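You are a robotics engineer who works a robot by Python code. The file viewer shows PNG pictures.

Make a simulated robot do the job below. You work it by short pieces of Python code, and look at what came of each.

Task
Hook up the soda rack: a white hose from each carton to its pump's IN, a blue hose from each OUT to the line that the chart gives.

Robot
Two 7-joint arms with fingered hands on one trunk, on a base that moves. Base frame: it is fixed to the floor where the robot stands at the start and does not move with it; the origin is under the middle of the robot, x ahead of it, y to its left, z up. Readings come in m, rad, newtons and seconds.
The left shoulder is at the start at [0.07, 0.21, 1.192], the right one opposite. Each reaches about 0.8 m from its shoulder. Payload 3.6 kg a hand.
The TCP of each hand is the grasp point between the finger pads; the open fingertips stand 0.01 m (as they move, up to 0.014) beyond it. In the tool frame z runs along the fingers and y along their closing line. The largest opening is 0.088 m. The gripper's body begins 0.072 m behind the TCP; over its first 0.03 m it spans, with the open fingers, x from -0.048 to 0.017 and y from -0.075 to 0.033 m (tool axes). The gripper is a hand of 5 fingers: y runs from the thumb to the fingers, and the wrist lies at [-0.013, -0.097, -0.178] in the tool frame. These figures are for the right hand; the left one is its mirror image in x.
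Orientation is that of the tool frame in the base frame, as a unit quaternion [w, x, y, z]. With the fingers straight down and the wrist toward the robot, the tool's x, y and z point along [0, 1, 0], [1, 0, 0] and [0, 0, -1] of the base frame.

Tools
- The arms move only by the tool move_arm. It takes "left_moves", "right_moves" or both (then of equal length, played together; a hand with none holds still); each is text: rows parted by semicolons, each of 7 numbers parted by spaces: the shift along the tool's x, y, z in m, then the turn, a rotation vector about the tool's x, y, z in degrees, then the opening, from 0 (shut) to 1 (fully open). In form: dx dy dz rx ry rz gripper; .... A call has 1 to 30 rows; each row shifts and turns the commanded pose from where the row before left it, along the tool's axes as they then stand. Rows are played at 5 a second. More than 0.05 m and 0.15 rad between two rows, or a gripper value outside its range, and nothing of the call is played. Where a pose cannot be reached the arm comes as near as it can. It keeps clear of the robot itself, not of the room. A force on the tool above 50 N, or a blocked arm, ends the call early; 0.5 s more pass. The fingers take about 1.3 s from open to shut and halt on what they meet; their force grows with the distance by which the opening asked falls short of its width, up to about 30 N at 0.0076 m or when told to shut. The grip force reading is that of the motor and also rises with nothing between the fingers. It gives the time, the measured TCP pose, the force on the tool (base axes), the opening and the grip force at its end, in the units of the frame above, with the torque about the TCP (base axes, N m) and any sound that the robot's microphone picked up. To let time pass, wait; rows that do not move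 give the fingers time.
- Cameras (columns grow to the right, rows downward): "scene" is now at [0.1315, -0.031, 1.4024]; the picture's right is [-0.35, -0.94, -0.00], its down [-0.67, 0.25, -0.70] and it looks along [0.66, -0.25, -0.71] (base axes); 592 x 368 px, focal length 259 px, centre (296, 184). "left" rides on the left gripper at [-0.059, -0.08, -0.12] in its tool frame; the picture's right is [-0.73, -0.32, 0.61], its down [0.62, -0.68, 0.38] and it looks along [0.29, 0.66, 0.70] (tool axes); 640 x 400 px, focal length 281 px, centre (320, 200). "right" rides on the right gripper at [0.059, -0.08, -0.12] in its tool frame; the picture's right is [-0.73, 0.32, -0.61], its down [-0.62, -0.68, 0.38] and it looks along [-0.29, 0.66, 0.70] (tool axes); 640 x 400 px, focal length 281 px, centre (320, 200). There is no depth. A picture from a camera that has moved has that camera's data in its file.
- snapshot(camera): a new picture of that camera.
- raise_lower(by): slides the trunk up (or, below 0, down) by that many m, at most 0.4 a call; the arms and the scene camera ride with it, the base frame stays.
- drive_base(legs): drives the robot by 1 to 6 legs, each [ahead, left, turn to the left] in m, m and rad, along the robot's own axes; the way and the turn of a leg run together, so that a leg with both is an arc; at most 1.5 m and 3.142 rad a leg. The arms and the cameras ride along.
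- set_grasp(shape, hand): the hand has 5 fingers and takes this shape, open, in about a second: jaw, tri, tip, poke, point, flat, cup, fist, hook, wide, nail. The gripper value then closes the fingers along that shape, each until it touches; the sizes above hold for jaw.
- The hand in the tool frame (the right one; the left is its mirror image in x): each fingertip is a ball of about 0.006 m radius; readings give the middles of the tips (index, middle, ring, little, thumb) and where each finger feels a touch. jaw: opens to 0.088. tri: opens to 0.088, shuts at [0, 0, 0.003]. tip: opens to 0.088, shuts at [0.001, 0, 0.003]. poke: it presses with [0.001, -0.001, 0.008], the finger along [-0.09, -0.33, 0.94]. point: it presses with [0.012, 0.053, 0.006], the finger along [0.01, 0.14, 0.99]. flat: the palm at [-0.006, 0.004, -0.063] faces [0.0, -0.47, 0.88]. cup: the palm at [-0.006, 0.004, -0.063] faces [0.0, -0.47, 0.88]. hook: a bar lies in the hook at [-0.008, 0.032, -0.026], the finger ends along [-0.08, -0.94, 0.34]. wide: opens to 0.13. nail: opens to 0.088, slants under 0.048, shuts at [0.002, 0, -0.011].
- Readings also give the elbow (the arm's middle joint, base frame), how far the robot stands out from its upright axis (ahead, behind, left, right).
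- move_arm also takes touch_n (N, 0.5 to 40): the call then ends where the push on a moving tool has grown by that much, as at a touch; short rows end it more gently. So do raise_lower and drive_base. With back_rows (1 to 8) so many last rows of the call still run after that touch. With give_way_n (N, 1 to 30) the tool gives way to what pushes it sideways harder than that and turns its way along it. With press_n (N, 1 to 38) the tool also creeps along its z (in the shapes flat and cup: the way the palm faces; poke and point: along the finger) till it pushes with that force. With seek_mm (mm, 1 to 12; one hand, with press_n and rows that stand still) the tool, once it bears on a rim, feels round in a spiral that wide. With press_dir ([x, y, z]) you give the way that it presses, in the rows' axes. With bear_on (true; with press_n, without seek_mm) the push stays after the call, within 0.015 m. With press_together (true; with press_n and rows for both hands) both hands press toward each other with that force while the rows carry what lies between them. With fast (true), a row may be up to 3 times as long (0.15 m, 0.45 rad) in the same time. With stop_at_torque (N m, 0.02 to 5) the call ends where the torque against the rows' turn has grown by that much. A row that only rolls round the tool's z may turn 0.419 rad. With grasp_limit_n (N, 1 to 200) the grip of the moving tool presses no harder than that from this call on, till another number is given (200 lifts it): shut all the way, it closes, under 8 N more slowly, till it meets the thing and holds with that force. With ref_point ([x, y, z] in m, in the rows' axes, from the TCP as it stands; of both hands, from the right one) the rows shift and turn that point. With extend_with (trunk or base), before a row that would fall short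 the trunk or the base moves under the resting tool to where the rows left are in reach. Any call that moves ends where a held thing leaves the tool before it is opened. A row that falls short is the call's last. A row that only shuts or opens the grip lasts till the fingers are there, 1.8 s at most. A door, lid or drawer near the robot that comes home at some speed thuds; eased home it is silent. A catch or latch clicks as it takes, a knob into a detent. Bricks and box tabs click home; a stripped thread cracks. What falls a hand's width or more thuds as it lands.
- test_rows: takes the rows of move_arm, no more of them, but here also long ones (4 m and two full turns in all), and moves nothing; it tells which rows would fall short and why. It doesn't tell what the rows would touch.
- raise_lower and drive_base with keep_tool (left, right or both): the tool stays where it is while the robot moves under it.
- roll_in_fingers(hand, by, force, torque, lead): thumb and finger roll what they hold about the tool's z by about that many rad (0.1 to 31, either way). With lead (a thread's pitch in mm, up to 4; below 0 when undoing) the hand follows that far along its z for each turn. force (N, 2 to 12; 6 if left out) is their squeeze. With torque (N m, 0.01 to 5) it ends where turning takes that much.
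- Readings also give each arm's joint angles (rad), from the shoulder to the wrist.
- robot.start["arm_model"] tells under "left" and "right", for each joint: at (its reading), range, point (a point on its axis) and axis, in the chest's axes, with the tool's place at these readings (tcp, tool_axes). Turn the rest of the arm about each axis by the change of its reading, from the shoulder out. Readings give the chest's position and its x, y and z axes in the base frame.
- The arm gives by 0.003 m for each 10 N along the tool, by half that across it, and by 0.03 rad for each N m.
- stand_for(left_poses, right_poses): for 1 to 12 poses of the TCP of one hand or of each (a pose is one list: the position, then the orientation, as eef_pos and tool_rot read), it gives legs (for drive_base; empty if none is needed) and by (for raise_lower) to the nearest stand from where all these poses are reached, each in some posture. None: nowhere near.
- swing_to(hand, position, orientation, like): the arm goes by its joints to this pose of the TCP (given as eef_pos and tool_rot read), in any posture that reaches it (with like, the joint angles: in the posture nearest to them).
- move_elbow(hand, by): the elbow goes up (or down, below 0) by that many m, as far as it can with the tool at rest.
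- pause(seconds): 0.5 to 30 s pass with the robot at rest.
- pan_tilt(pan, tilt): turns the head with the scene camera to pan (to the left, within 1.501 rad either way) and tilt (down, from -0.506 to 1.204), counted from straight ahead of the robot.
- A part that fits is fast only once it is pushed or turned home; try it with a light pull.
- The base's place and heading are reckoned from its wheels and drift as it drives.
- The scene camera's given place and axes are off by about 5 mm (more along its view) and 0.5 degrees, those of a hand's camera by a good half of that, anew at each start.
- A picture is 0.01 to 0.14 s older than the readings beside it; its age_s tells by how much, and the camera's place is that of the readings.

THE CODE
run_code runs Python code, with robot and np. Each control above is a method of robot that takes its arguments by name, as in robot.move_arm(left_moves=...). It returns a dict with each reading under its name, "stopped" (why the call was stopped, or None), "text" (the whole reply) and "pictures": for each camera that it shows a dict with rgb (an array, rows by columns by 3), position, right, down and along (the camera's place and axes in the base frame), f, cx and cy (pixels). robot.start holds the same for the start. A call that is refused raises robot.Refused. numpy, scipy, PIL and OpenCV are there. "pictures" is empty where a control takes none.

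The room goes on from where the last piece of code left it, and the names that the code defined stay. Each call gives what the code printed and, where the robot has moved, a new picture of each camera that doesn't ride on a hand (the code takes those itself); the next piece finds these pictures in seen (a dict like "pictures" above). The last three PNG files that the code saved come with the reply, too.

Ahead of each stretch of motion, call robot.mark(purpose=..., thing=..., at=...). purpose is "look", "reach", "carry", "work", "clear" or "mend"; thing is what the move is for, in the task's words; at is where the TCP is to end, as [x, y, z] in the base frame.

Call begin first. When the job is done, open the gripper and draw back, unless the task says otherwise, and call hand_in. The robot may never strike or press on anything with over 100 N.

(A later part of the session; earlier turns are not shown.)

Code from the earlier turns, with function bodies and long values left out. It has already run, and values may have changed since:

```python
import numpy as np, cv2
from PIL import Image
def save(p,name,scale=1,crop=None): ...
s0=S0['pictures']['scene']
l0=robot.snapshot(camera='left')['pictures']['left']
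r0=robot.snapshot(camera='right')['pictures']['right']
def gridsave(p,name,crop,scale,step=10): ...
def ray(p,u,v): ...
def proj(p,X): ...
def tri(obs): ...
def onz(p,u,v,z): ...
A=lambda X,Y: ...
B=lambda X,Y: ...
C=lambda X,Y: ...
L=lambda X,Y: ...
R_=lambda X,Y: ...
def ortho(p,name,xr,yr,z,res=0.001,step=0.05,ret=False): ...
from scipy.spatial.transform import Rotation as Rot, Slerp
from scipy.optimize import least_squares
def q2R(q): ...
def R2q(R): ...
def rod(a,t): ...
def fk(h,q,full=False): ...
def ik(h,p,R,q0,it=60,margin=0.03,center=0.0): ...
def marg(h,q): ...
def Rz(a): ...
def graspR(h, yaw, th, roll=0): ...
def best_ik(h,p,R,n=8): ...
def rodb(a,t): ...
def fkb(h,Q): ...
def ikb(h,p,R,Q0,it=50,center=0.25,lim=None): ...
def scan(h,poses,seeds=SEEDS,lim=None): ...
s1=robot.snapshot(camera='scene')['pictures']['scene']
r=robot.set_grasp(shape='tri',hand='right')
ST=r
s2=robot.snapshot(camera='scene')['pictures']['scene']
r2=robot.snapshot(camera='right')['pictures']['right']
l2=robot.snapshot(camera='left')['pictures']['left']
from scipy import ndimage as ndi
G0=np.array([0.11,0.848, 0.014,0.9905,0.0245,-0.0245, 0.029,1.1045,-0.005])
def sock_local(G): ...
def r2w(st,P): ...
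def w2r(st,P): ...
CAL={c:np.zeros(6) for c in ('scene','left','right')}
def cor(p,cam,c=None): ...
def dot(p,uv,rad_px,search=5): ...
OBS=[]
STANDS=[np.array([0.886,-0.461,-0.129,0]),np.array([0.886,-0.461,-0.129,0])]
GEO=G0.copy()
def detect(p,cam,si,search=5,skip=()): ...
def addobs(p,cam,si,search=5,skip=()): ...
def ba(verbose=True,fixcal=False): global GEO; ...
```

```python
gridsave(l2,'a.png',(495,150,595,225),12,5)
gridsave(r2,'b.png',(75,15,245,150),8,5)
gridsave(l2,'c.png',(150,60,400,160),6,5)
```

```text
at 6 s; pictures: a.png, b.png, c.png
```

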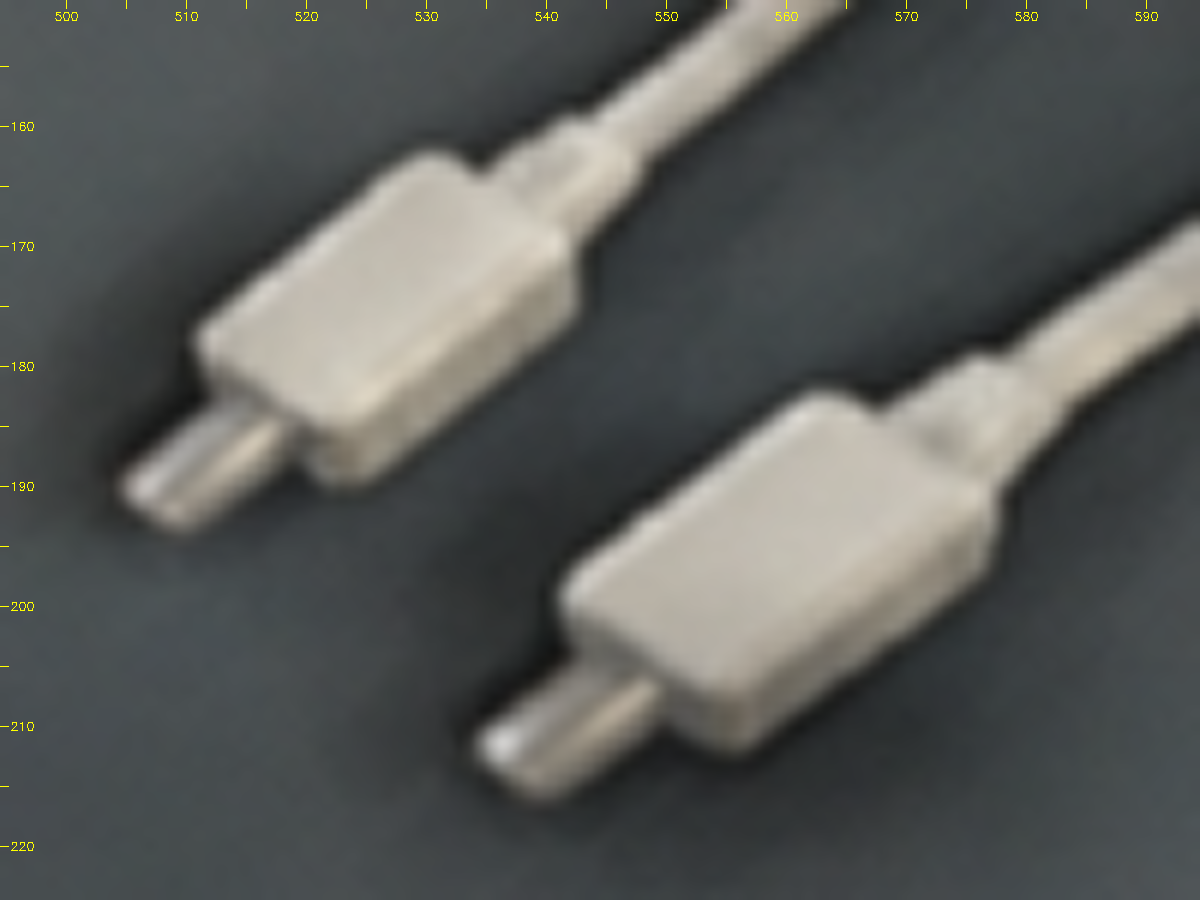

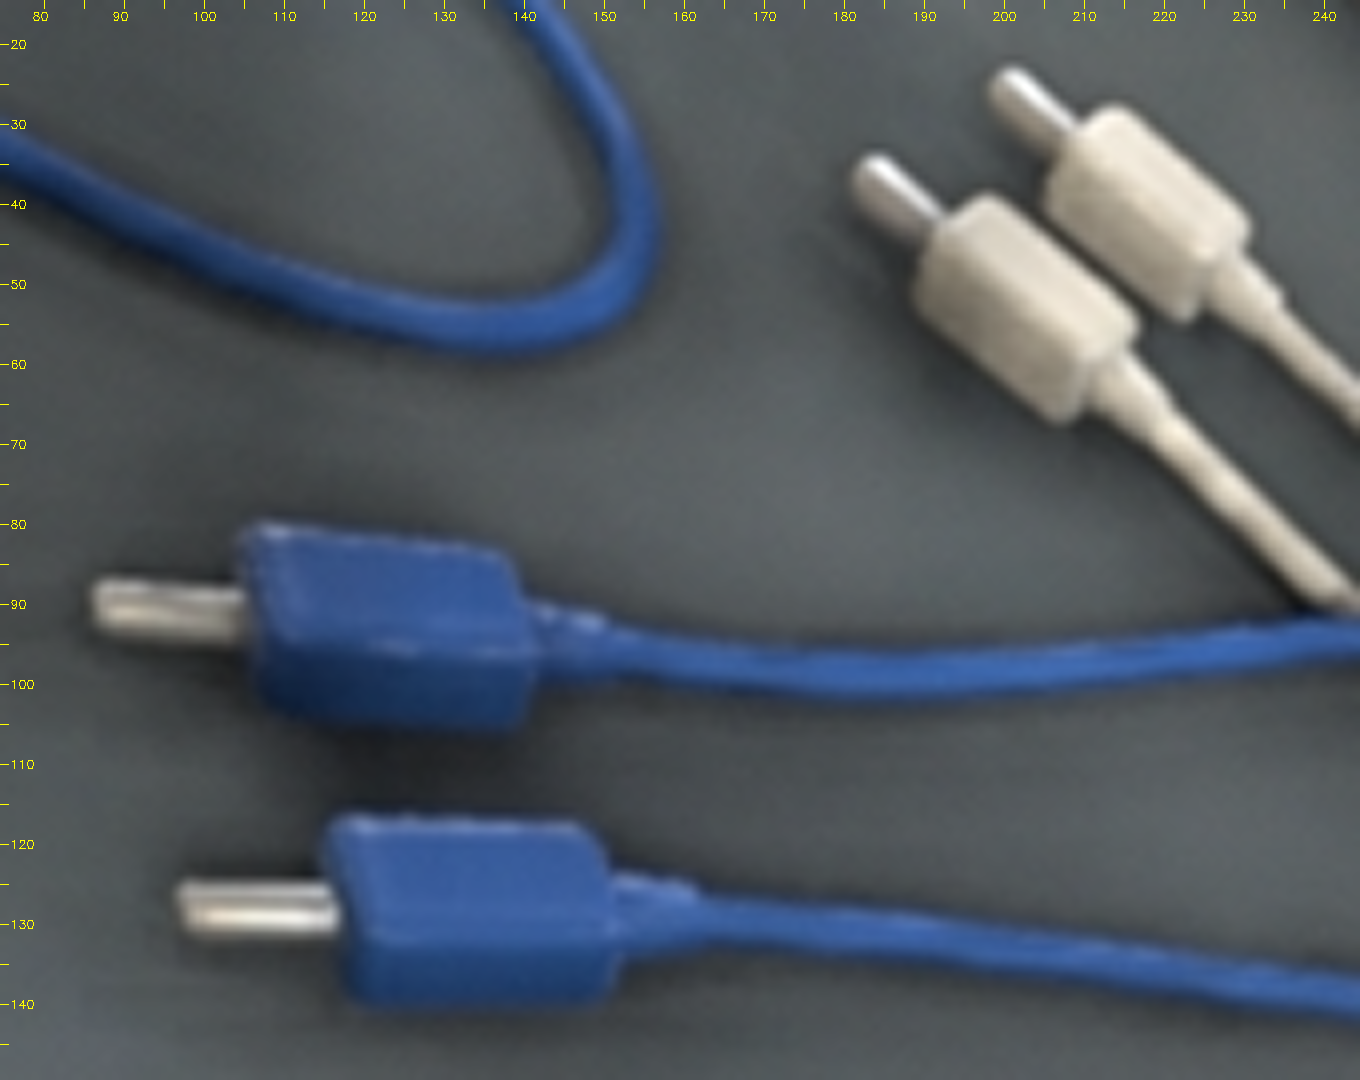

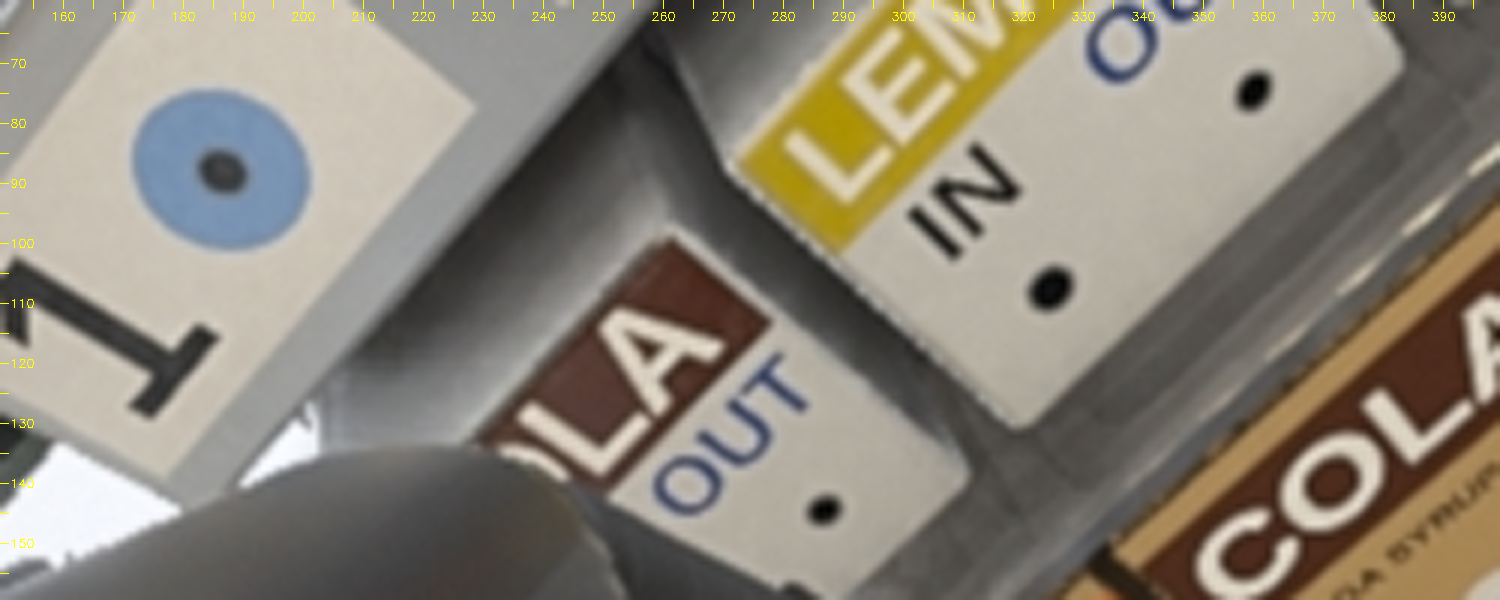

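```python
from scipy.spatial import ConvexHull
_s=np.array([[np.cos(a)*np.cos(b),np.sin(a)*np.cos(b),np.sin(b)] for a in np.linspace(0,np.pi/2,4) for b in np.linspace(0,np.pi/2,4)])
_sg=np.array([[i,j,k] for i in(-1,1) for j in(-1,1) for k in(-1,1)])
_c=np.array([[np.cos(a),np.sin(a)] for a in np.linspace(0,2*np.pi,24,endpoint=False)])
def plug_parts(D):
    Lh,W,H,Lp,rp=D[:5];r=0.002
    box=np.concatenate([s*(np.array([Lh/2-r,W/2-r,H/2-r])+r*_s) for s in _sg])
    cyl=lambda x,r_:np.c_[np.full(24,x),_c*r_]
    return [box,np.r_[cyl(Lh/2,rp),cyl(Lh/2+Lp-0.0005,rp),cyl(Lh/2+Lp,rp-0.0005)],np.r_[cyl(-Lh/2,0.0052),cyl(-Lh/2-0.010,0.0045)]]
def sil(q,pos,R,D,spacing=1.5):
    parts=plug_parts(D);uv=[proj(q,P@R.T+pos) for P in parts];hs=[ConvexHull(u) for u in uv];out=[]
    for k in (0,1):
        v=hs[k].vertices;U=uv[k][v];U2=np.roll(U,-1,0);ln=np.linalg.norm(U2-U,axis=1);cs=np.r_[0,np.cumsum(ln)]
        for s in np.arange(0,cs[-1],spacing):
            i=np.searchsorted(cs,s,'right')-1;t=(s-cs[i])/ln[i];u=U[i]*(1-t)+U2[i]*t;d=(U2[i]-U[i])/ln[i];n=np.array([d[1],-d[0]])
            if any((hs[m].equations[:,:2]@u+hs[m].equations[:,2]).max()<1.0 for m in range(3) if m!=k):continue
            out.append((k,v[i],v[(i+1)%len(v)],t,u,n))
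    return out
def edge_match(q,S,rng_=3.0,mask=None,minG=10):
    if 'f32' not in q:q['f32']=ndi.gaussian_filter(q['rgb'].astype('f4'),(0.5,0.5,0))
    im=q['f32'];ts=np.arange(-rng_-0.5,rng_+0.51,0.25);M=[]
    for k,i,j,t,u,n in S:
        if not(2<u[0]<im.shape[1]-2 and 2<u[1]<im.shape[0]-2):continue
        if mask is not None and mask(u):continue
        P=u+ts[:,None]*n-0.5
        c=np.stack([ndi.map_coordinates(im[...,ch],[P[:,1],P[:,0]],order=1,mode='nearest') for ch in range(3)],1)
        f=q.get('feat',lambda c,k:c.mean(1))(c,k)
        g=f[:-4]-f[4:];tt=ts[2:-2]
        m=(g*np.exp(-0.5*(tt/(rng_*0.9))**2)).argmax()
        if g[m]<minG:continue
        a=max(m-3,0);b=m+4;w=np.clip(g[a:b]-0.6*g[m],0,None)
        M.append((k,i,j,t,u+n*(w*tt[a:b]).sum()/w.sum(),n))
    return M
def edge_res(q,pos,R,D,M):
    if not M:return np.zeros(0)
    parts=plug_parts(D)
    P=np.array([parts[k][i]*(1-t)+parts[k][j]*t for k,i,j,t,u,n in M])
    return ((proj(q,P@R.T+pos)-np.array([m[4] for m in M]))*np.array([m[5] for m in M])).sum(1)
fw=lambda c,k:c.mean(1)
fb=lambda c,k:(c[:,2]-c[:,0])*1.2 if k==0 else c.mean(1)
def overlay(q,items,name,pad=25,scale=8,extra=(),ret=False):
    S=[np.array([s[4] for s in sil(q,pos,R,D,1.0)]) for pos,R,D in items];U=np.concatenate(S+[proj(q,np.array(e))[None] for e in extra])
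    H,W=q['rgb'].shape[:2]
    x0,y0=np.clip(U.min(0)-pad,0,[W-10,H-10]).astype(int);x1,y1=np.clip(U.max(0)+pad,10,[W,H]).astype(int)
    im=cv2.resize(q['rgb'][y0:y1,x0:x1],None,fx=scale,fy=scale,interpolation=cv2.INTER_CUBIC).copy()
    for u in np.concatenate(S):cv2.circle(im,tuple(((u-[x0,y0])*scale).astype(int).tolist()),1,(255,0,0),-1)
    for e in extra:cv2.drawMarker(im,tuple(((proj(q,np.array(e))-[x0,y0])*scale).astype(int).tolist()),(0,255,0),cv2.MARKER_CROSS,10,1)
    if name:Image.fromarray(im).save(name)
    if ret:return im
ql,qr=cor(l2,'left'),cor(r2,'right')
for o in ([(ql,495+140/12,150+510/12),(qr,75+1003/8,15+75/8)],[(ql,495+500/12,150+770/12),(qr,75+868/8,15+165/8)]): print(tri(o))
DW=np.array([0.029,0.019,0.017,0.014,0.004]);DB=np.array([0.028,0.017,0.015,0.016,0.003])
def init_table(q,tip,rear,z,D):
    a=onz(q,*tip,z);b=onz(q,*rear,z);yaw=np.arctan2(*(a-b)[[1,0]]);return np.r_[(a-Rz(yaw)@[D[0]/2+D[3],0,0])[:2],yaw]
x=np.r_[init_table(ql,(507,192),(543,164),0.792,DW),init_table(ql,(537,214),(578,184),0.792,DW),0.792,DW]
for it in range(6):
    Ms=[[edge_match(q,sil(q,np.r_[x[3*i:3*i+2],x[6]],Rz(x[3*i+2]),x[7:]),3 if it<3 else 1.5) for q in (ql,qr)] for i in range(2)]
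    f=lambda x:np.concatenate([edge_res(q,np.r_[x[3*i:3*i+2],x[6]],Rz(x[3*i+2]),x[7:],Ms[i][j]) for i in range(2) for j,q in enumerate((ql,qr))])
    s=least_squares(f,x,loss='soft_l1',f_scale=0.4,x_scale=1e-3);x=s.x
print(x,np.std(s.fun));DW=x[7:].copy();XW5=x.copy()
it_=[(np.r_[x[3*i:3*i+2],x[6]],Rz(x[3*i+2]),DW) for i in range(2)]
overlay(ql,it_,'a.png',10,10);overlay(qr,it_,'b.png',10,10)
ZT=x[6]-DW[2]/2;print('table',ZT)
qr['feat']=fb
x=np.r_[init_table(qr,(87,91),(150,95),ZT+0.008,DB),init_table(qr,(97,128),(160,129),ZT+0.008,DB),init_table(qr,(204,202),(243,182),ZT+0.008,DB),init_table(qr,(228,233),(265,209),ZT+0.008,DB),DB]
for it in range(6):
    P_=lambda x,i:(np.r_[x[3*i:3*i+2],ZT+x[14]/2],Rz(x[3*i+2]),x[12:])
    Ms=[edge_match(qr,sil(qr,*P_(x,i)),3 if it<3 else 1.5) for i in range(4)]
    s=least_squares(lambda x:np.concatenate([edge_res(qr,*P_(x,i),Ms[i]) for i in range(4)]),x,loss='soft_l1',f_scale=0.4,x_scale=1e-3);x=s.x
print(x,np.std(s.fun));DB=x[12:].copy()
overlay(qr,[P_(x,i) for i in range(4)],'c.png',10,6)
```

```text
(array([ 0.7952, -0.4169,  0.8026]), [array([-0. ,  0.2]), array([0.2, 0. ])])
(array([ 0.7555, -0.4153,  0.8026]), [array([-0. ,  0.3]), array([0.3, 0. ])])
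[ 0.7942 -0.4452  1.5089  0.7542 -0.4433  1.5123  0.8002  0.0275  0.0173  0.0159  0.0131  0.0038] 0.30125366413177274
table 0.7922208680064176
[ 0.6317 -0.4219  2.3206  0.6033 -0.4498  2.3141  0.5984 -0.5506  2.6577  0.5801 -0.5864  2.6601  0.0265  0.0168  0.016   0.0142  0.0027] 0.2059984099565271
at 6 s; pictures: a.png, b.png, c.png
```

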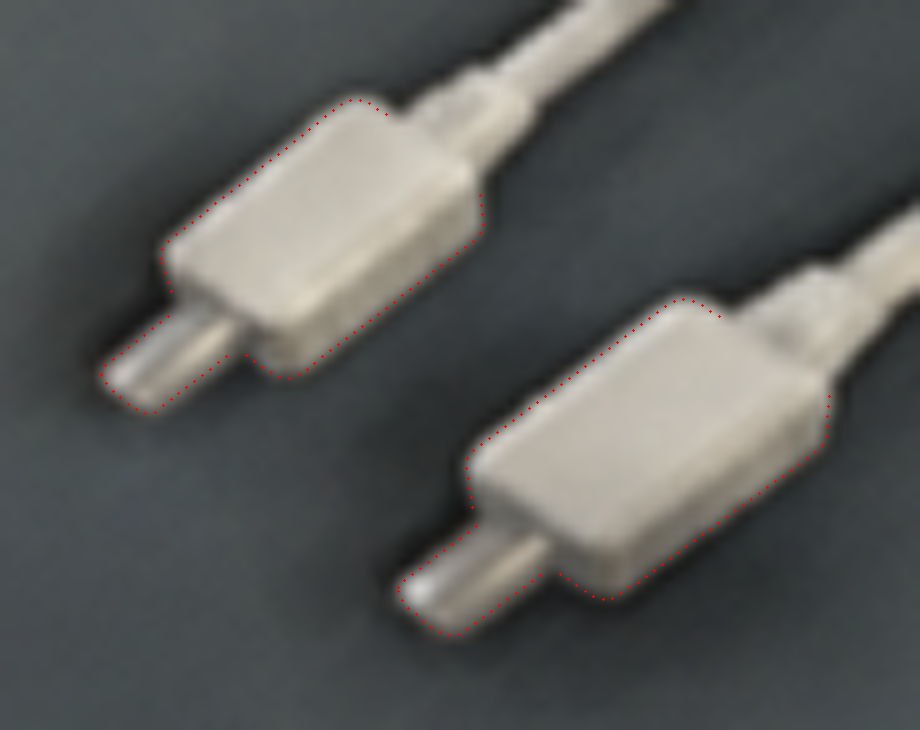

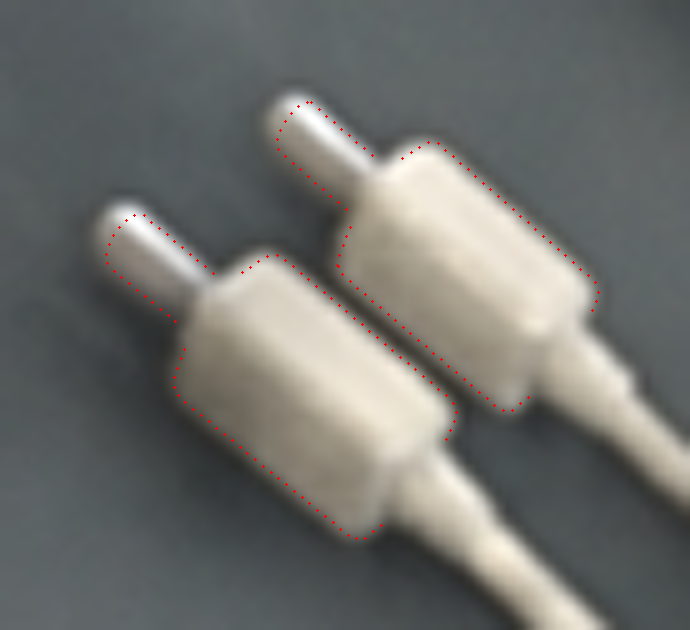

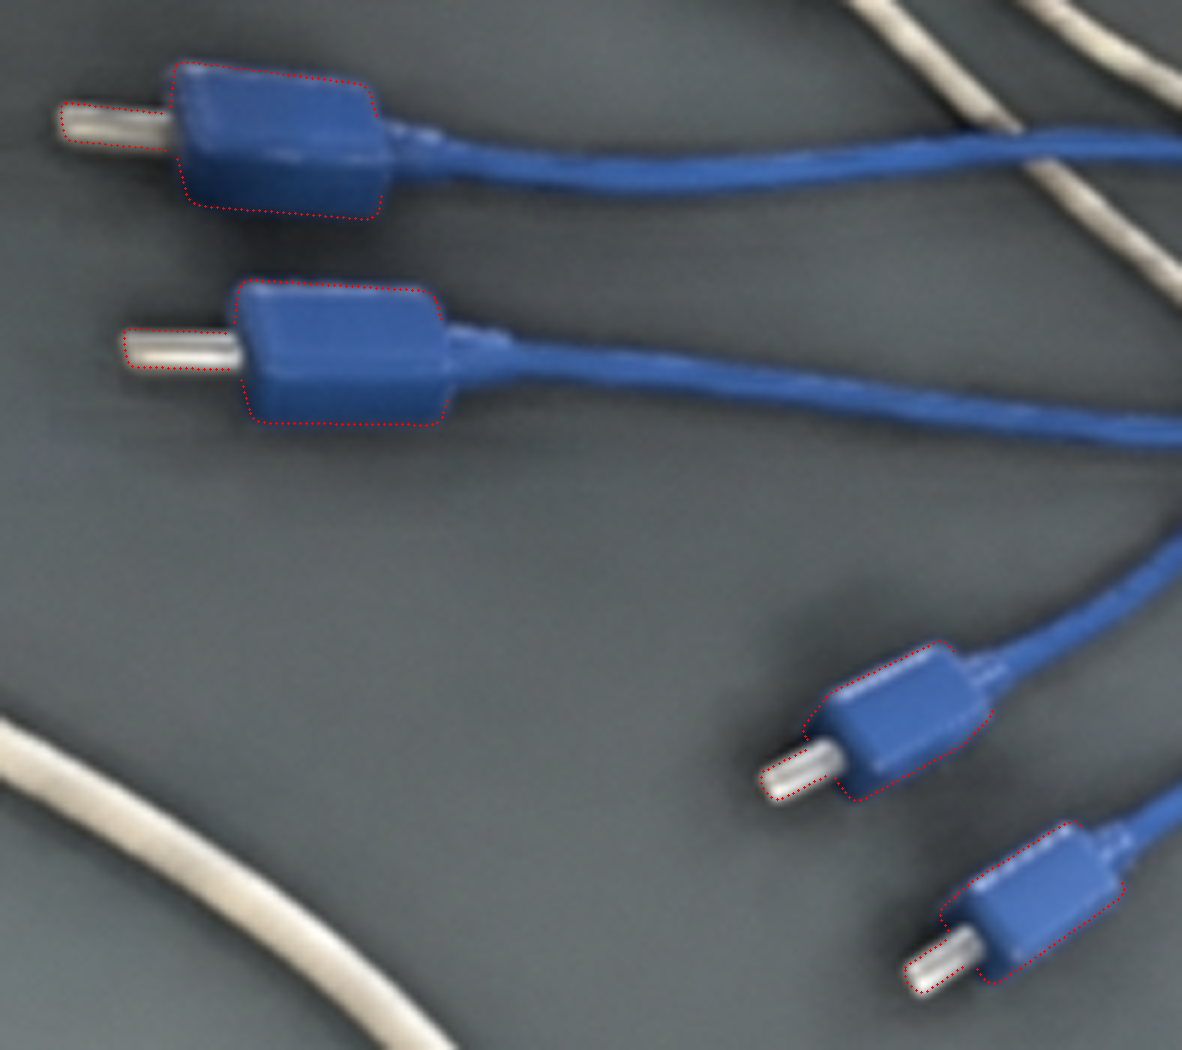

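```python
DW=np.array([0.027,0.017,0.016,0.014,0.0038]);DB=np.array([0.027,0.017,0.016,0.014,0.0028])
TH=30.
def pose(h): return np.array(ST[h+'_eef_pos']),q2R(ST[h+'_tool_rot'])
def make_path(p0,R0,g0,wps,vmax=0.04,wmax=0.125,n=None,nmin=3):
    # wps: list of (p,R,g); smooth path with rounded corners, eased at both ends
    P=np.array([p0]+[w[0] for w in wps]);Rs=Rot.from_matrix(np.array([R0]+[w[1] for w in wps]));G=np.array([g0]+[w[2] for w in wps])
    seg=np.maximum(np.linalg.norm(np.diff(P,axis=0),axis=1)/vmax,(Rs[:-1].inv()*Rs[1:]).magnitude()/wmax)+1e-3
    cs=np.r_[0,np.cumsum(seg)];T=cs[-1]
    if n is None:n=max(nmin,int(np.ceil(T+1.5)))
    w=np.ones(n)
    if n>=4: w[0]=0.5;w[-1]=0.35;w[-2]=0.75
    while T*w.max()/w.sum()>1.12: 
        w=np.insert(w,2 if len(w)>2 else 0,1.)
    s=np.cumsum(w)/w.sum()*T;s[-1]=T
    sl=Slerp(cs,Rs);out=[]
    for t in s:
        hw=min(0.9,t,T-t);tt=np.clip(t+np.linspace(-hw,hw,5),0,T)
        p=np.array([np.interp(tt,cs,P[:,k]).mean() for k in range(3)])
        out.append((p,sl(tt).mean().as_matrix(),float(np.interp(t,cs,G))))
    return out
def to_rows(p,R,path):
    rows=[]
    for p2,R2,g in path:
        d=R.T@(p2-p);r=Rot.from_matrix(R.T@R2).as_rotvec(degrees=True)
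        rows.append('%.5f %.5f %.5f %.3f %.3f %.3f %.4f'%(*d,*r,g));p,R=p2,R2
    return rows
GRIP={'left':1.0,'right':1.0}
def plan(wl=None,wr=None,**kw):
    W={h:w for h,w in (('left',wl),('right',wr)) if w}
    paths={h:make_path(*pose(h),GRIP[h],w,**kw) for h,w in W.items()}
    n=max(len(p) for p in paths.values())
    kw=dict(kw);kw['n']=n
    paths={h:(paths[h] if len(paths[h])==n else make_path(*pose(h),GRIP[h],w,**kw)) for h,w in W.items()}
    return {h:to_rows(*pose(h),p) for h,p in paths.items()}
def test(rows):
    r=robot.test_rows(**{h+'_moves':';'.join(v[:30]) for h,v in rows.items()});print(len(list(rows.values())[0]),'rows:',r['text']);return r
def brief(r,hs=('left','right')):
    print('t',r['time_s'],'stopped:',r['stopped'])
    for h in hs:print(' ',h,r[h+'_eef_pos'],'F',r[h+'_contact_force'],'T',r[h+'_wrist_torque'],'w',r[h+'_gripper_width'],'gf',r[h+'_grip_force'],'q',r[h+'_joint angles'])
    known=('time_s','left_','right_','trunk travel','robot x','stands out','chest ','head pan')
    for l in r['text'].split('\n'):
        if not l.startswith(known) or 'touch' in l or 'mean' in l:print('  >',l)
def run(rows,quiet=False,**kw):
    global ST
    n=len(list(rows.values())[0])
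    for i in range(0,n,30):
        r=robot.move_arm(**{h+'_moves':';'.join(v[i:i+30]) for h,v in rows.items()},**kw);ST=r
        if r['stopped']:break
    for h,v in rows.items():GRIP[h]=float(v[-1].split()[-1])
    if not quiet:brief(r,list(rows))
    return r
def snap(cam): return robot.snapshot(camera=cam)['pictures'][cam]
def axis_tool(h,th=None):
    t=np.radians(TH if th is None else th);return np.array([np.cos(t)*(1 if h=='right' else -1),0,np.sin(t)])
def grasp_pose(h,pos,yaw,ztab,back=0.002,clear=0.0):
    R=graspR(h,np.degrees(yaw),TH);a=Rz(yaw)@[1,0,0]
    tip=np.r_[pos[:2]-back*a[:2],ztab+0.006+0.0073*np.sin(np.radians(TH))+clear]
    return tip-R@[0,0,0.003],R
SI=1
pg,Rg=grasp_pose('right',XW5[:2],XW5[2],ZT);print(pg)
pW1=onz(cor(s2,'scene'),345/3,665/3,0.80);tW1=onz(cor(s2,'scene'),374/3,653/3,0.80);print(pW1,np.degrees(np.arctan2(*(tW1-pW1)[[1,0]])))
Rl=graspR('left',-68,TH)
rows=plan(wl=[(np.array([0.73,0.17,0.99]),Rl,0.31)],wr=[(pg+[0,0,0.06],Rg,0.31)])
r=test(rows);print(r.keys())
```

```text
[ 0.794  -0.4487  0.8045]
[0.7932 0.126  0.8   ] -70.9166104491063
13 rows: every row is in reach
left fingertips at the last pose, as now bent (base frame): [[0.775, 0.184, 0.991], [0.772, 0.195, 0.983], [0.766, 0.208, 0.978], [0.757, 0.225, 0.986], [0.681, 0.151, 0.989]]
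right fingertips at the last pose, as now bent (base frame): [[0.843, -0.444, 0.868], [0.843, -0.455, 0.86], [0.785, -0.487, 0.892], [0.783, -0.498, 0.893], [0.744, -0.444, 0.865]]
dict_keys(['stopped', 'text', 'every row is in reach', 'left fingertips at the last pose, as now bent (base frame)', 'right fingertips at the last pose, as now bent (base frame)', 'pictures'])
at 6 s; pictures: scene
```

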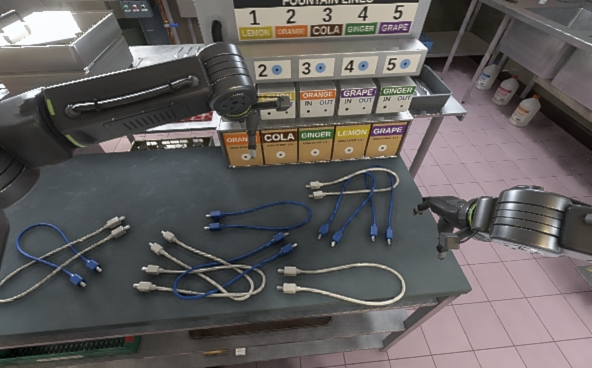

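```python
robot.mark(purpose='reach',thing='white hose in front of the rack',at=pg.tolist())
ST=robot.set_grasp(shape='tri',hand='left')
rows=plan(wl=[(np.array([0.73,0.17,0.99]),Rl,0.31)],wr=[(pg+[0,0,0.06],Rg,0.31)])
r=run(rows)
print(r['right_fingertips'],r['chest position'],list(r['pictures']))
s3=snap('scene');r3=snap('right');l3=snap('left')
save(r3,'a.png',2);gridsave(s3,'b.png',(280,110,440,230),8);save(l3,'c.png',2)
```

```text
t 11.1 stopped: None
  left [0.7306, 0.1718, 0.9892] F [0.6, 0.3, -0.8] T [0.02, -0.03, 0.02] w 0.026 gf 0.0 q [1.55, 1.609, -1.717, 1.684, 1.548, -0.593, 0.77]
  right [0.7955, -0.4478, 0.8663] F [0.6, 0.2, -0.4] T [-0.01, -0.03, 0.0] w 0.0271 gf 0.0 q [0.871, 0.506, -0.881, 1.206, 1.084, -0.808, 0.518]
  > left joints allow a turn about the tool's z of: [0.175, -1.745]
  > right joints allow a turn about the tool's z of: [1.571, -0.873]
[[0.008, 0.0191, 0.0018], [-0.0076, 0.0195, 0.0029], [-0.0213, -0.0062, -0.0468], [-0.0316, -0.0073, -0.0522], [0.0005, -0.0205, 0.0019]] [0.1623, -0.2422, 1.1923] []
at 11 s; pictures: scene, a.png, b.png, c.png
```

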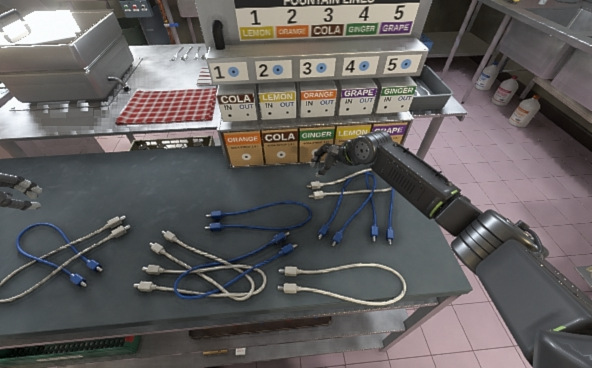

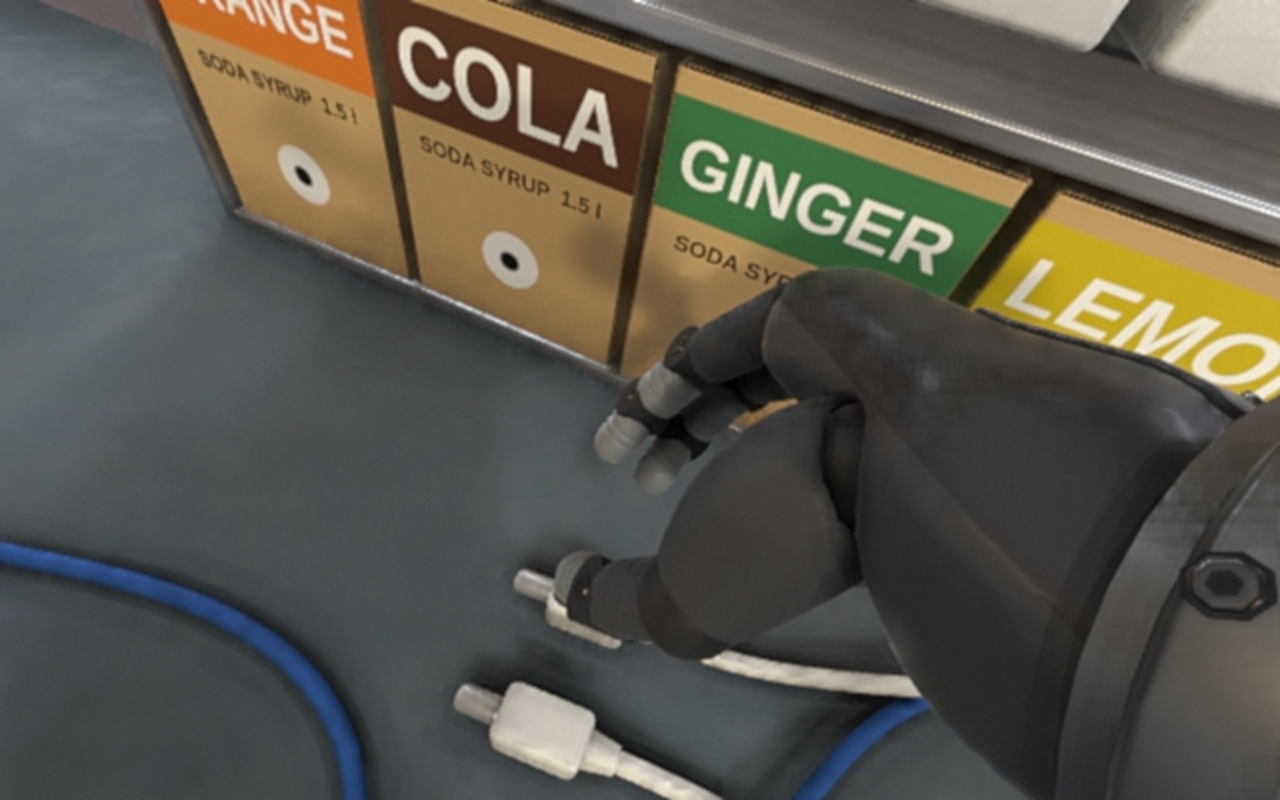

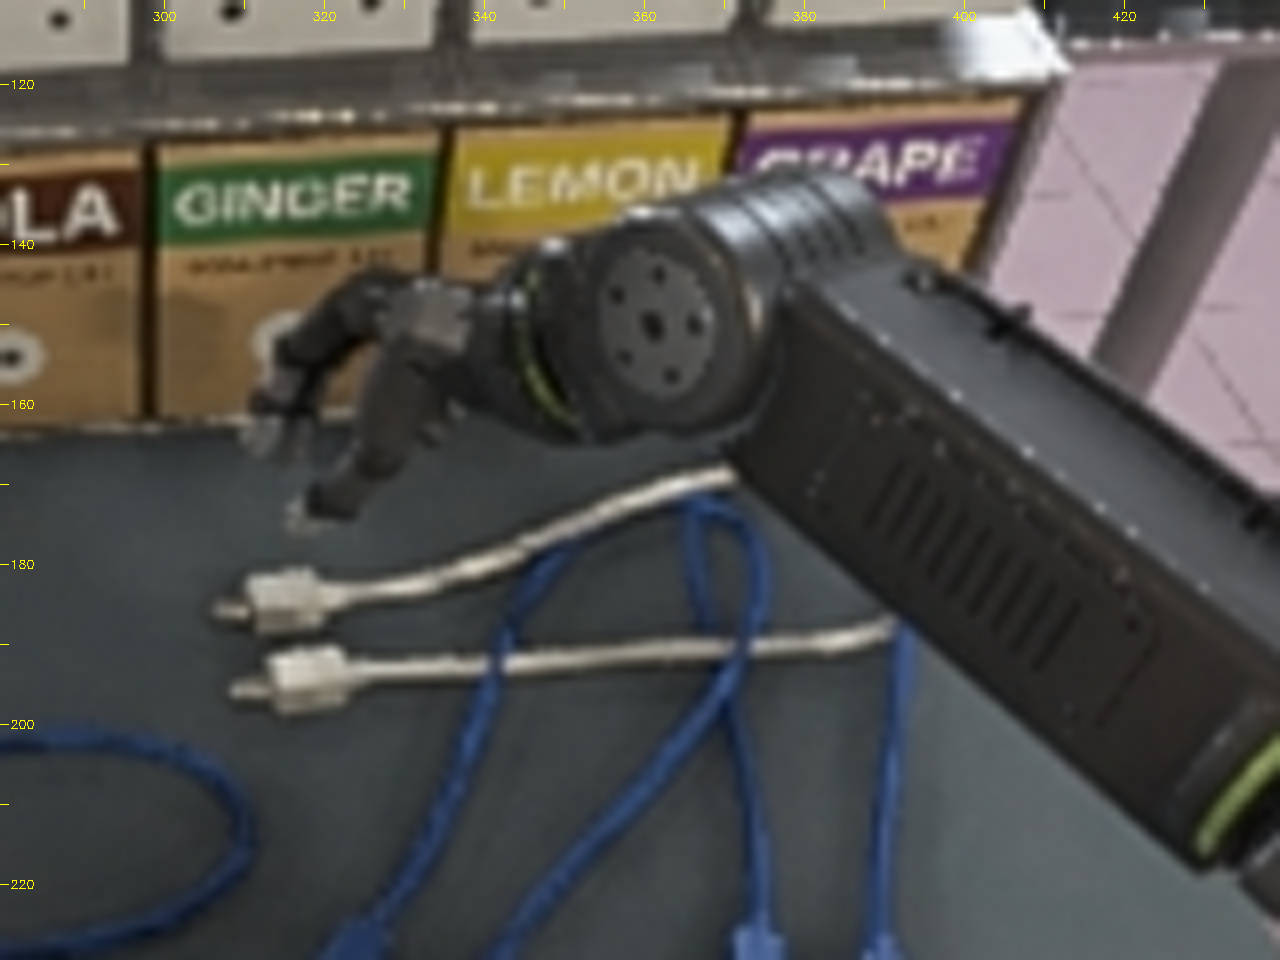

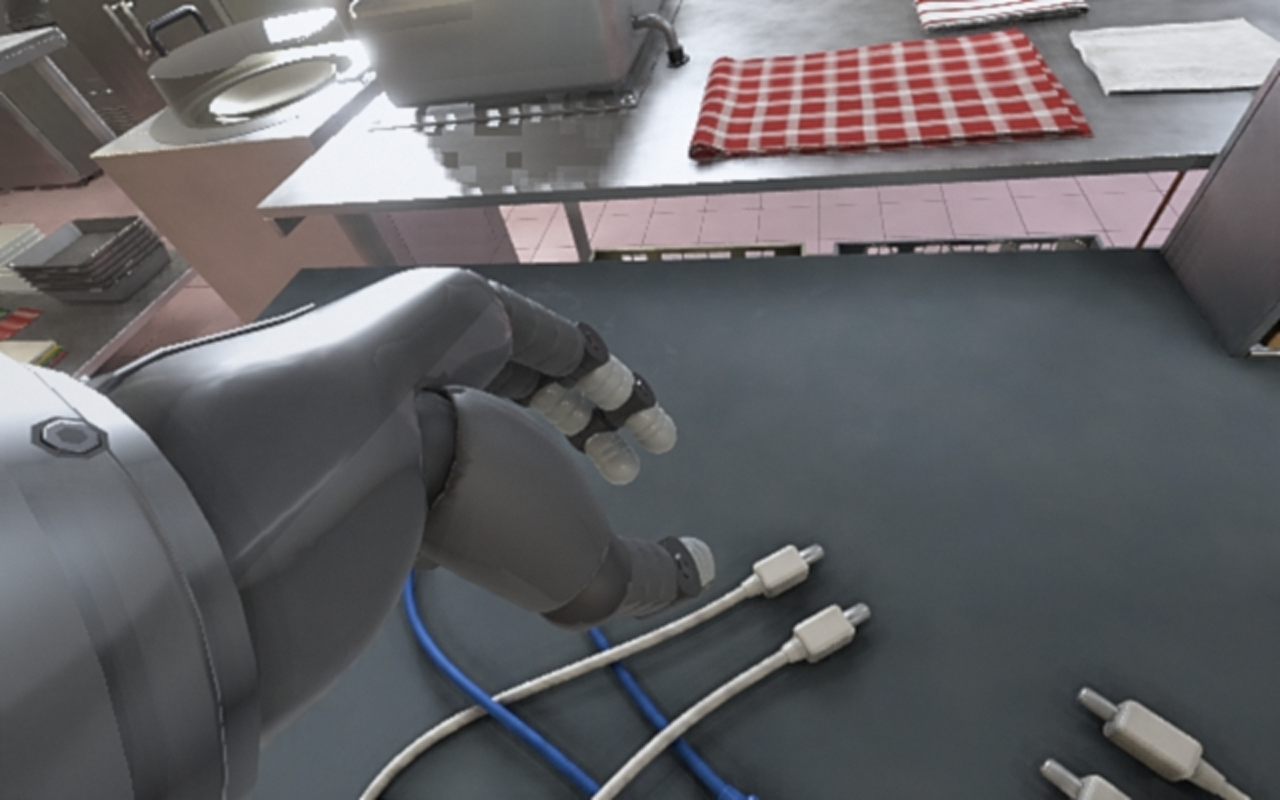

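```python
addobs(s3,'scene',1,3);print(addobs(r3,'right',1,10))
ba()
def fit_table(views,x0,D,z=None,feat=fw,mask=None,freez=False,rng0=4):
    # x0: x,y,yaw of a plug lying flat
    z=ZT+D[2]/2 if z is None else z;x=np.r_[x0[:3],z]
    for q in views:q['feat']=feat
    for it in range(7):
        Ms=[edge_match(q,sil(q,x[[0,1,3]],Rz(x[2]),D),rng0 if it<4 else 1.5,mask=q.get('mask')) for q in views]
        f=lambda x:np.r_[np.concatenate([edge_res(q,x[[0,1,3]],Rz(x[2]),D,M) for q,M in zip(views,Ms)]),(x[3]-z)*(100 if freez else 1e5)]
        s=least_squares(f,x,loss='soft_l1',f_scale=0.4,x_scale=1e-3);x=s.x
    return x,round(float(np.std(s.fun)),2),sum(len(M) for M in Ms)
q3=cor(r3,'right');ql,qr=cor(l2,'left'),cor(r2,'right')
print(fit_table([q3],XW5[3:6],DW,rng0=7));print(fit_table([ql],XW5[3:6],DW));print(fit_table([qr],XW5[3:6],DW))
xn=fit_table([q3,ql,qr],XW5[3:6],DW,freez=True,rng0=6);print(xn)
xf=fit_table([ql,qr],XW5[:3],DW,freez=True);print(xf)
overlay(q3,[(x[[0,1,3]],Rz(x[2]),DW) for x in (xn[0],xf[0])],'a.png',40,7)
p,R=pose('right');qs=cor(s3,'scene')
for a,b in (((568,577),(297,518)),((590,590),(322,502)),((620,603),(345,495)),((675,610),(370,468)),((615,442),(258,437)),((655,472),(295,440)),((665,388),(283,380))):
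    X,e=tri([(q3,a[0]/2,a[1]/2),(qs,280+b[0]/8,110+b[1]/8)]);print(R.T@(X-p),e)
gridsave(r3,'b.png',(250,150,440,340),6)
```

```text
{'c1': array([151.7752,  88.0563]), 'c2': array([254.8602, 130.7668])}
GEO [ 0.1118  0.8394  0.0133  0.9852  0.0251 -0.0249  0.0283  1.101  -0.0049] [0.0004 0.0021 0.0004 0.0017 0.0002 0.0002 0.0006 0.0016 0.0002]
scene [ 0.0005  0.0008  0.0003  0.0033 -0.0023  0.0043] [0.0017 0.0019 0.0019 0.0023 0.0018 0.0018]
left [-0.0013  0.0021 -0.0021 -0.0005 -0.0012  0.0002] [0.0014 0.0015 0.0017 0.0024 0.002  0.002 ]
right [ 0.0017 -0.0003  0.0048 -0.0011 -0.0012  0.0066] [0.0014 0.0015 0.0019 0.0022 0.0015 0.0017]
stands [[ 0.8998 -0.4697 -0.1339 -0.0001]
 [ 0.8974 -0.4738 -0.1389  0.0001]] [0.0033 0.0018 0.0024 0.0003 0.0025 0.0014 0.0024 0.0003]
rms [0.05, 0.05, 0.03, 0.04, 0.05, 0.04, 0.02, 0.04, 0.01]
(array([ 0.7539, -0.443 ,  1.5231,  0.8002]), 0.3, 115)
(array([ 0.7546, -0.4438,  1.5157,  0.8002]), 0.24, 69)
(array([ 0.7539, -0.4428,  1.4906,  0.8002]), 0.24, 61)
(array([ 0.7539, -0.4431,  1.5208,  0.8008]), 0.41, 247)
(array([ 0.7946, -0.4453,  1.5071,  0.7999]), 0.34, 120)
[ 0.0076 -0.0236 -0.0003] [array([0.2, 0.4]), array([-0.1, -0. ])]
[ 0.0083 -0.0297 -0.015 ] [array([0.3, 0.5]), array([-0.1, -0. ])]
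[ 0.0044 -0.0319 -0.0224] [array([0.8, 1.2]), array([-0.2, -0.1])]
[ 0.0038 -0.0341 -0.038 ] [array([-1.4, -1.4]), array([0.2, 0.1])]
[0.0111 0.0188 0.0025] [array([-0.2, -1.3]), array([0.2, 0.2])]
[-0.0002  0.0141 -0.0044] [array([-0.7, -2.1]), array([0.3, 0.3])]
[ 0.0143  0.0239 -0.0213] [array([ 0.1, -0.9]), array([0.1, 0.2])]
at 11 s; pictures: a.png, b.png
```

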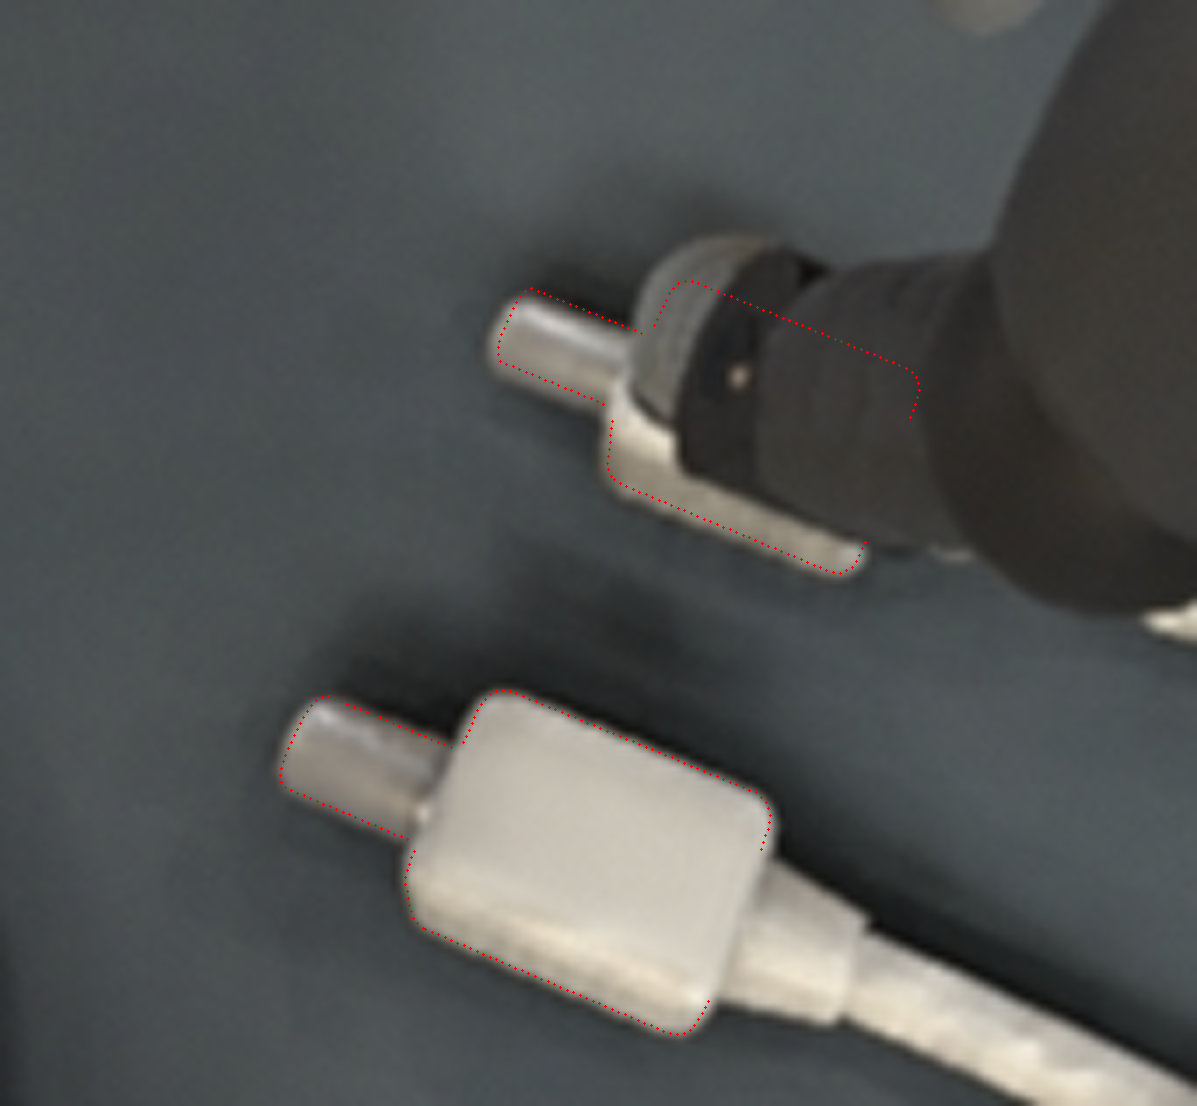

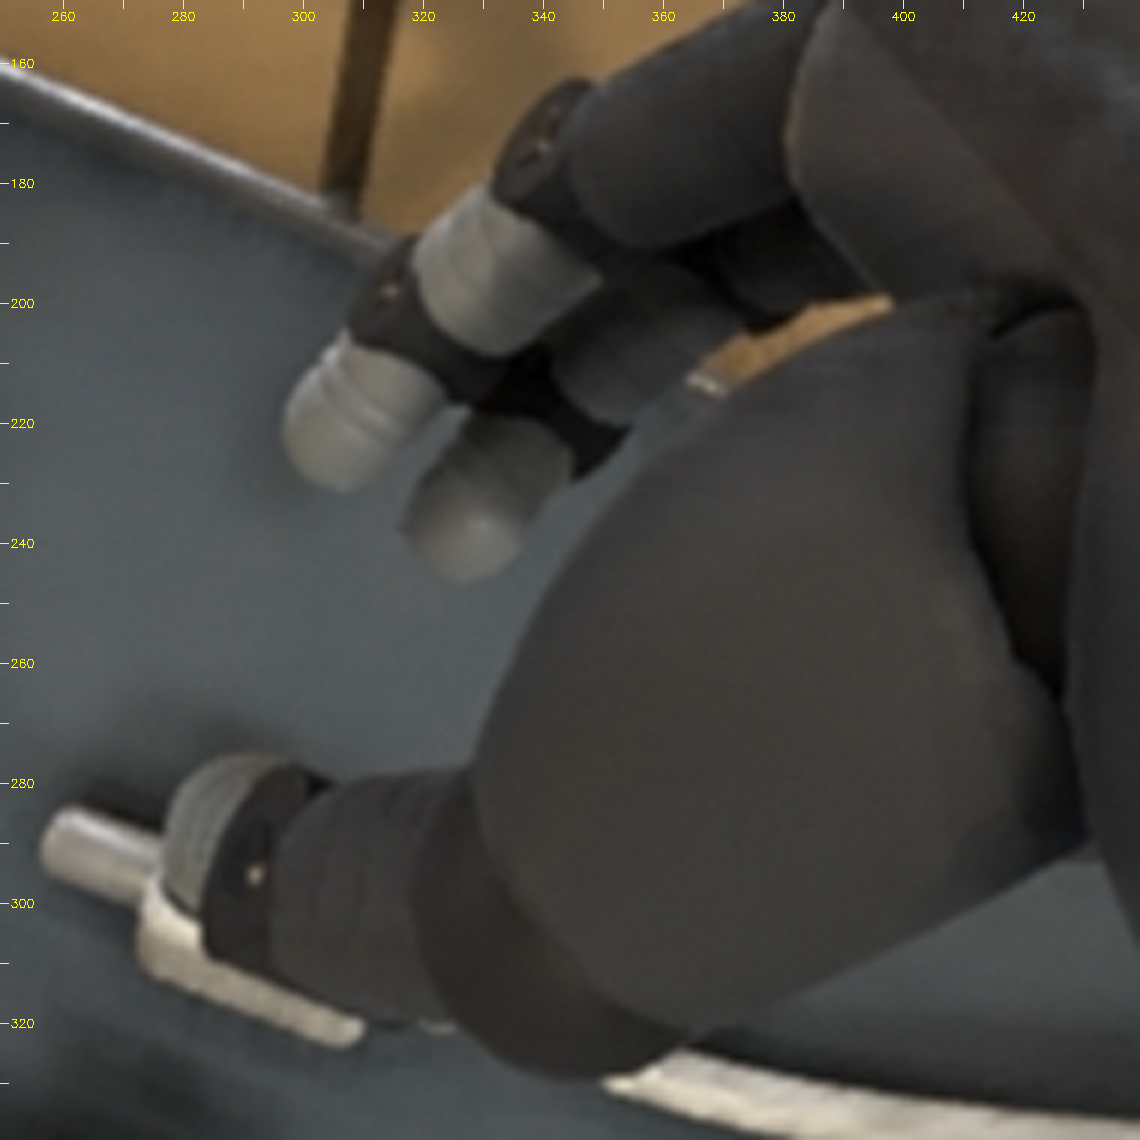

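```python
xp=np.array([0.7942,-0.4448,1.512])
pg,Rg=grasp_pose('right',xp,xp[2],ZT)
pg=pg+Rg[:,1]*0.001
r=run(plan(wr=[(pg+[0,0,0.03],Rg,0.28),(pg+[0,0,0.008],Rg,0.275)],vmax=0.025))
p,R=pose('right');print(p-pg,Rot.from_matrix(Rg@R.T).as_rotvec(degrees=True))
r4=snap('right');gridsave(r4,'a.png',(220,170,420,340),6)
```

```text
t 12.3 stopped: None
  right [0.7944, -0.4471, 0.8129] F [0.5, -0.6, -1.3] T [0.02, 0.0, -0.01] w 0.023 gf 0.0 q [0.81, 0.45, -0.878, 1.073, 1.122, -0.695, 0.389]
  > right joints allow a turn about the tool's z of: [1.396, -0.698]
[-0.0006  0.0013  0.0084] [-0.0897  0.275   0.312 ]
at 12 s; pictures: scene, a.png
```

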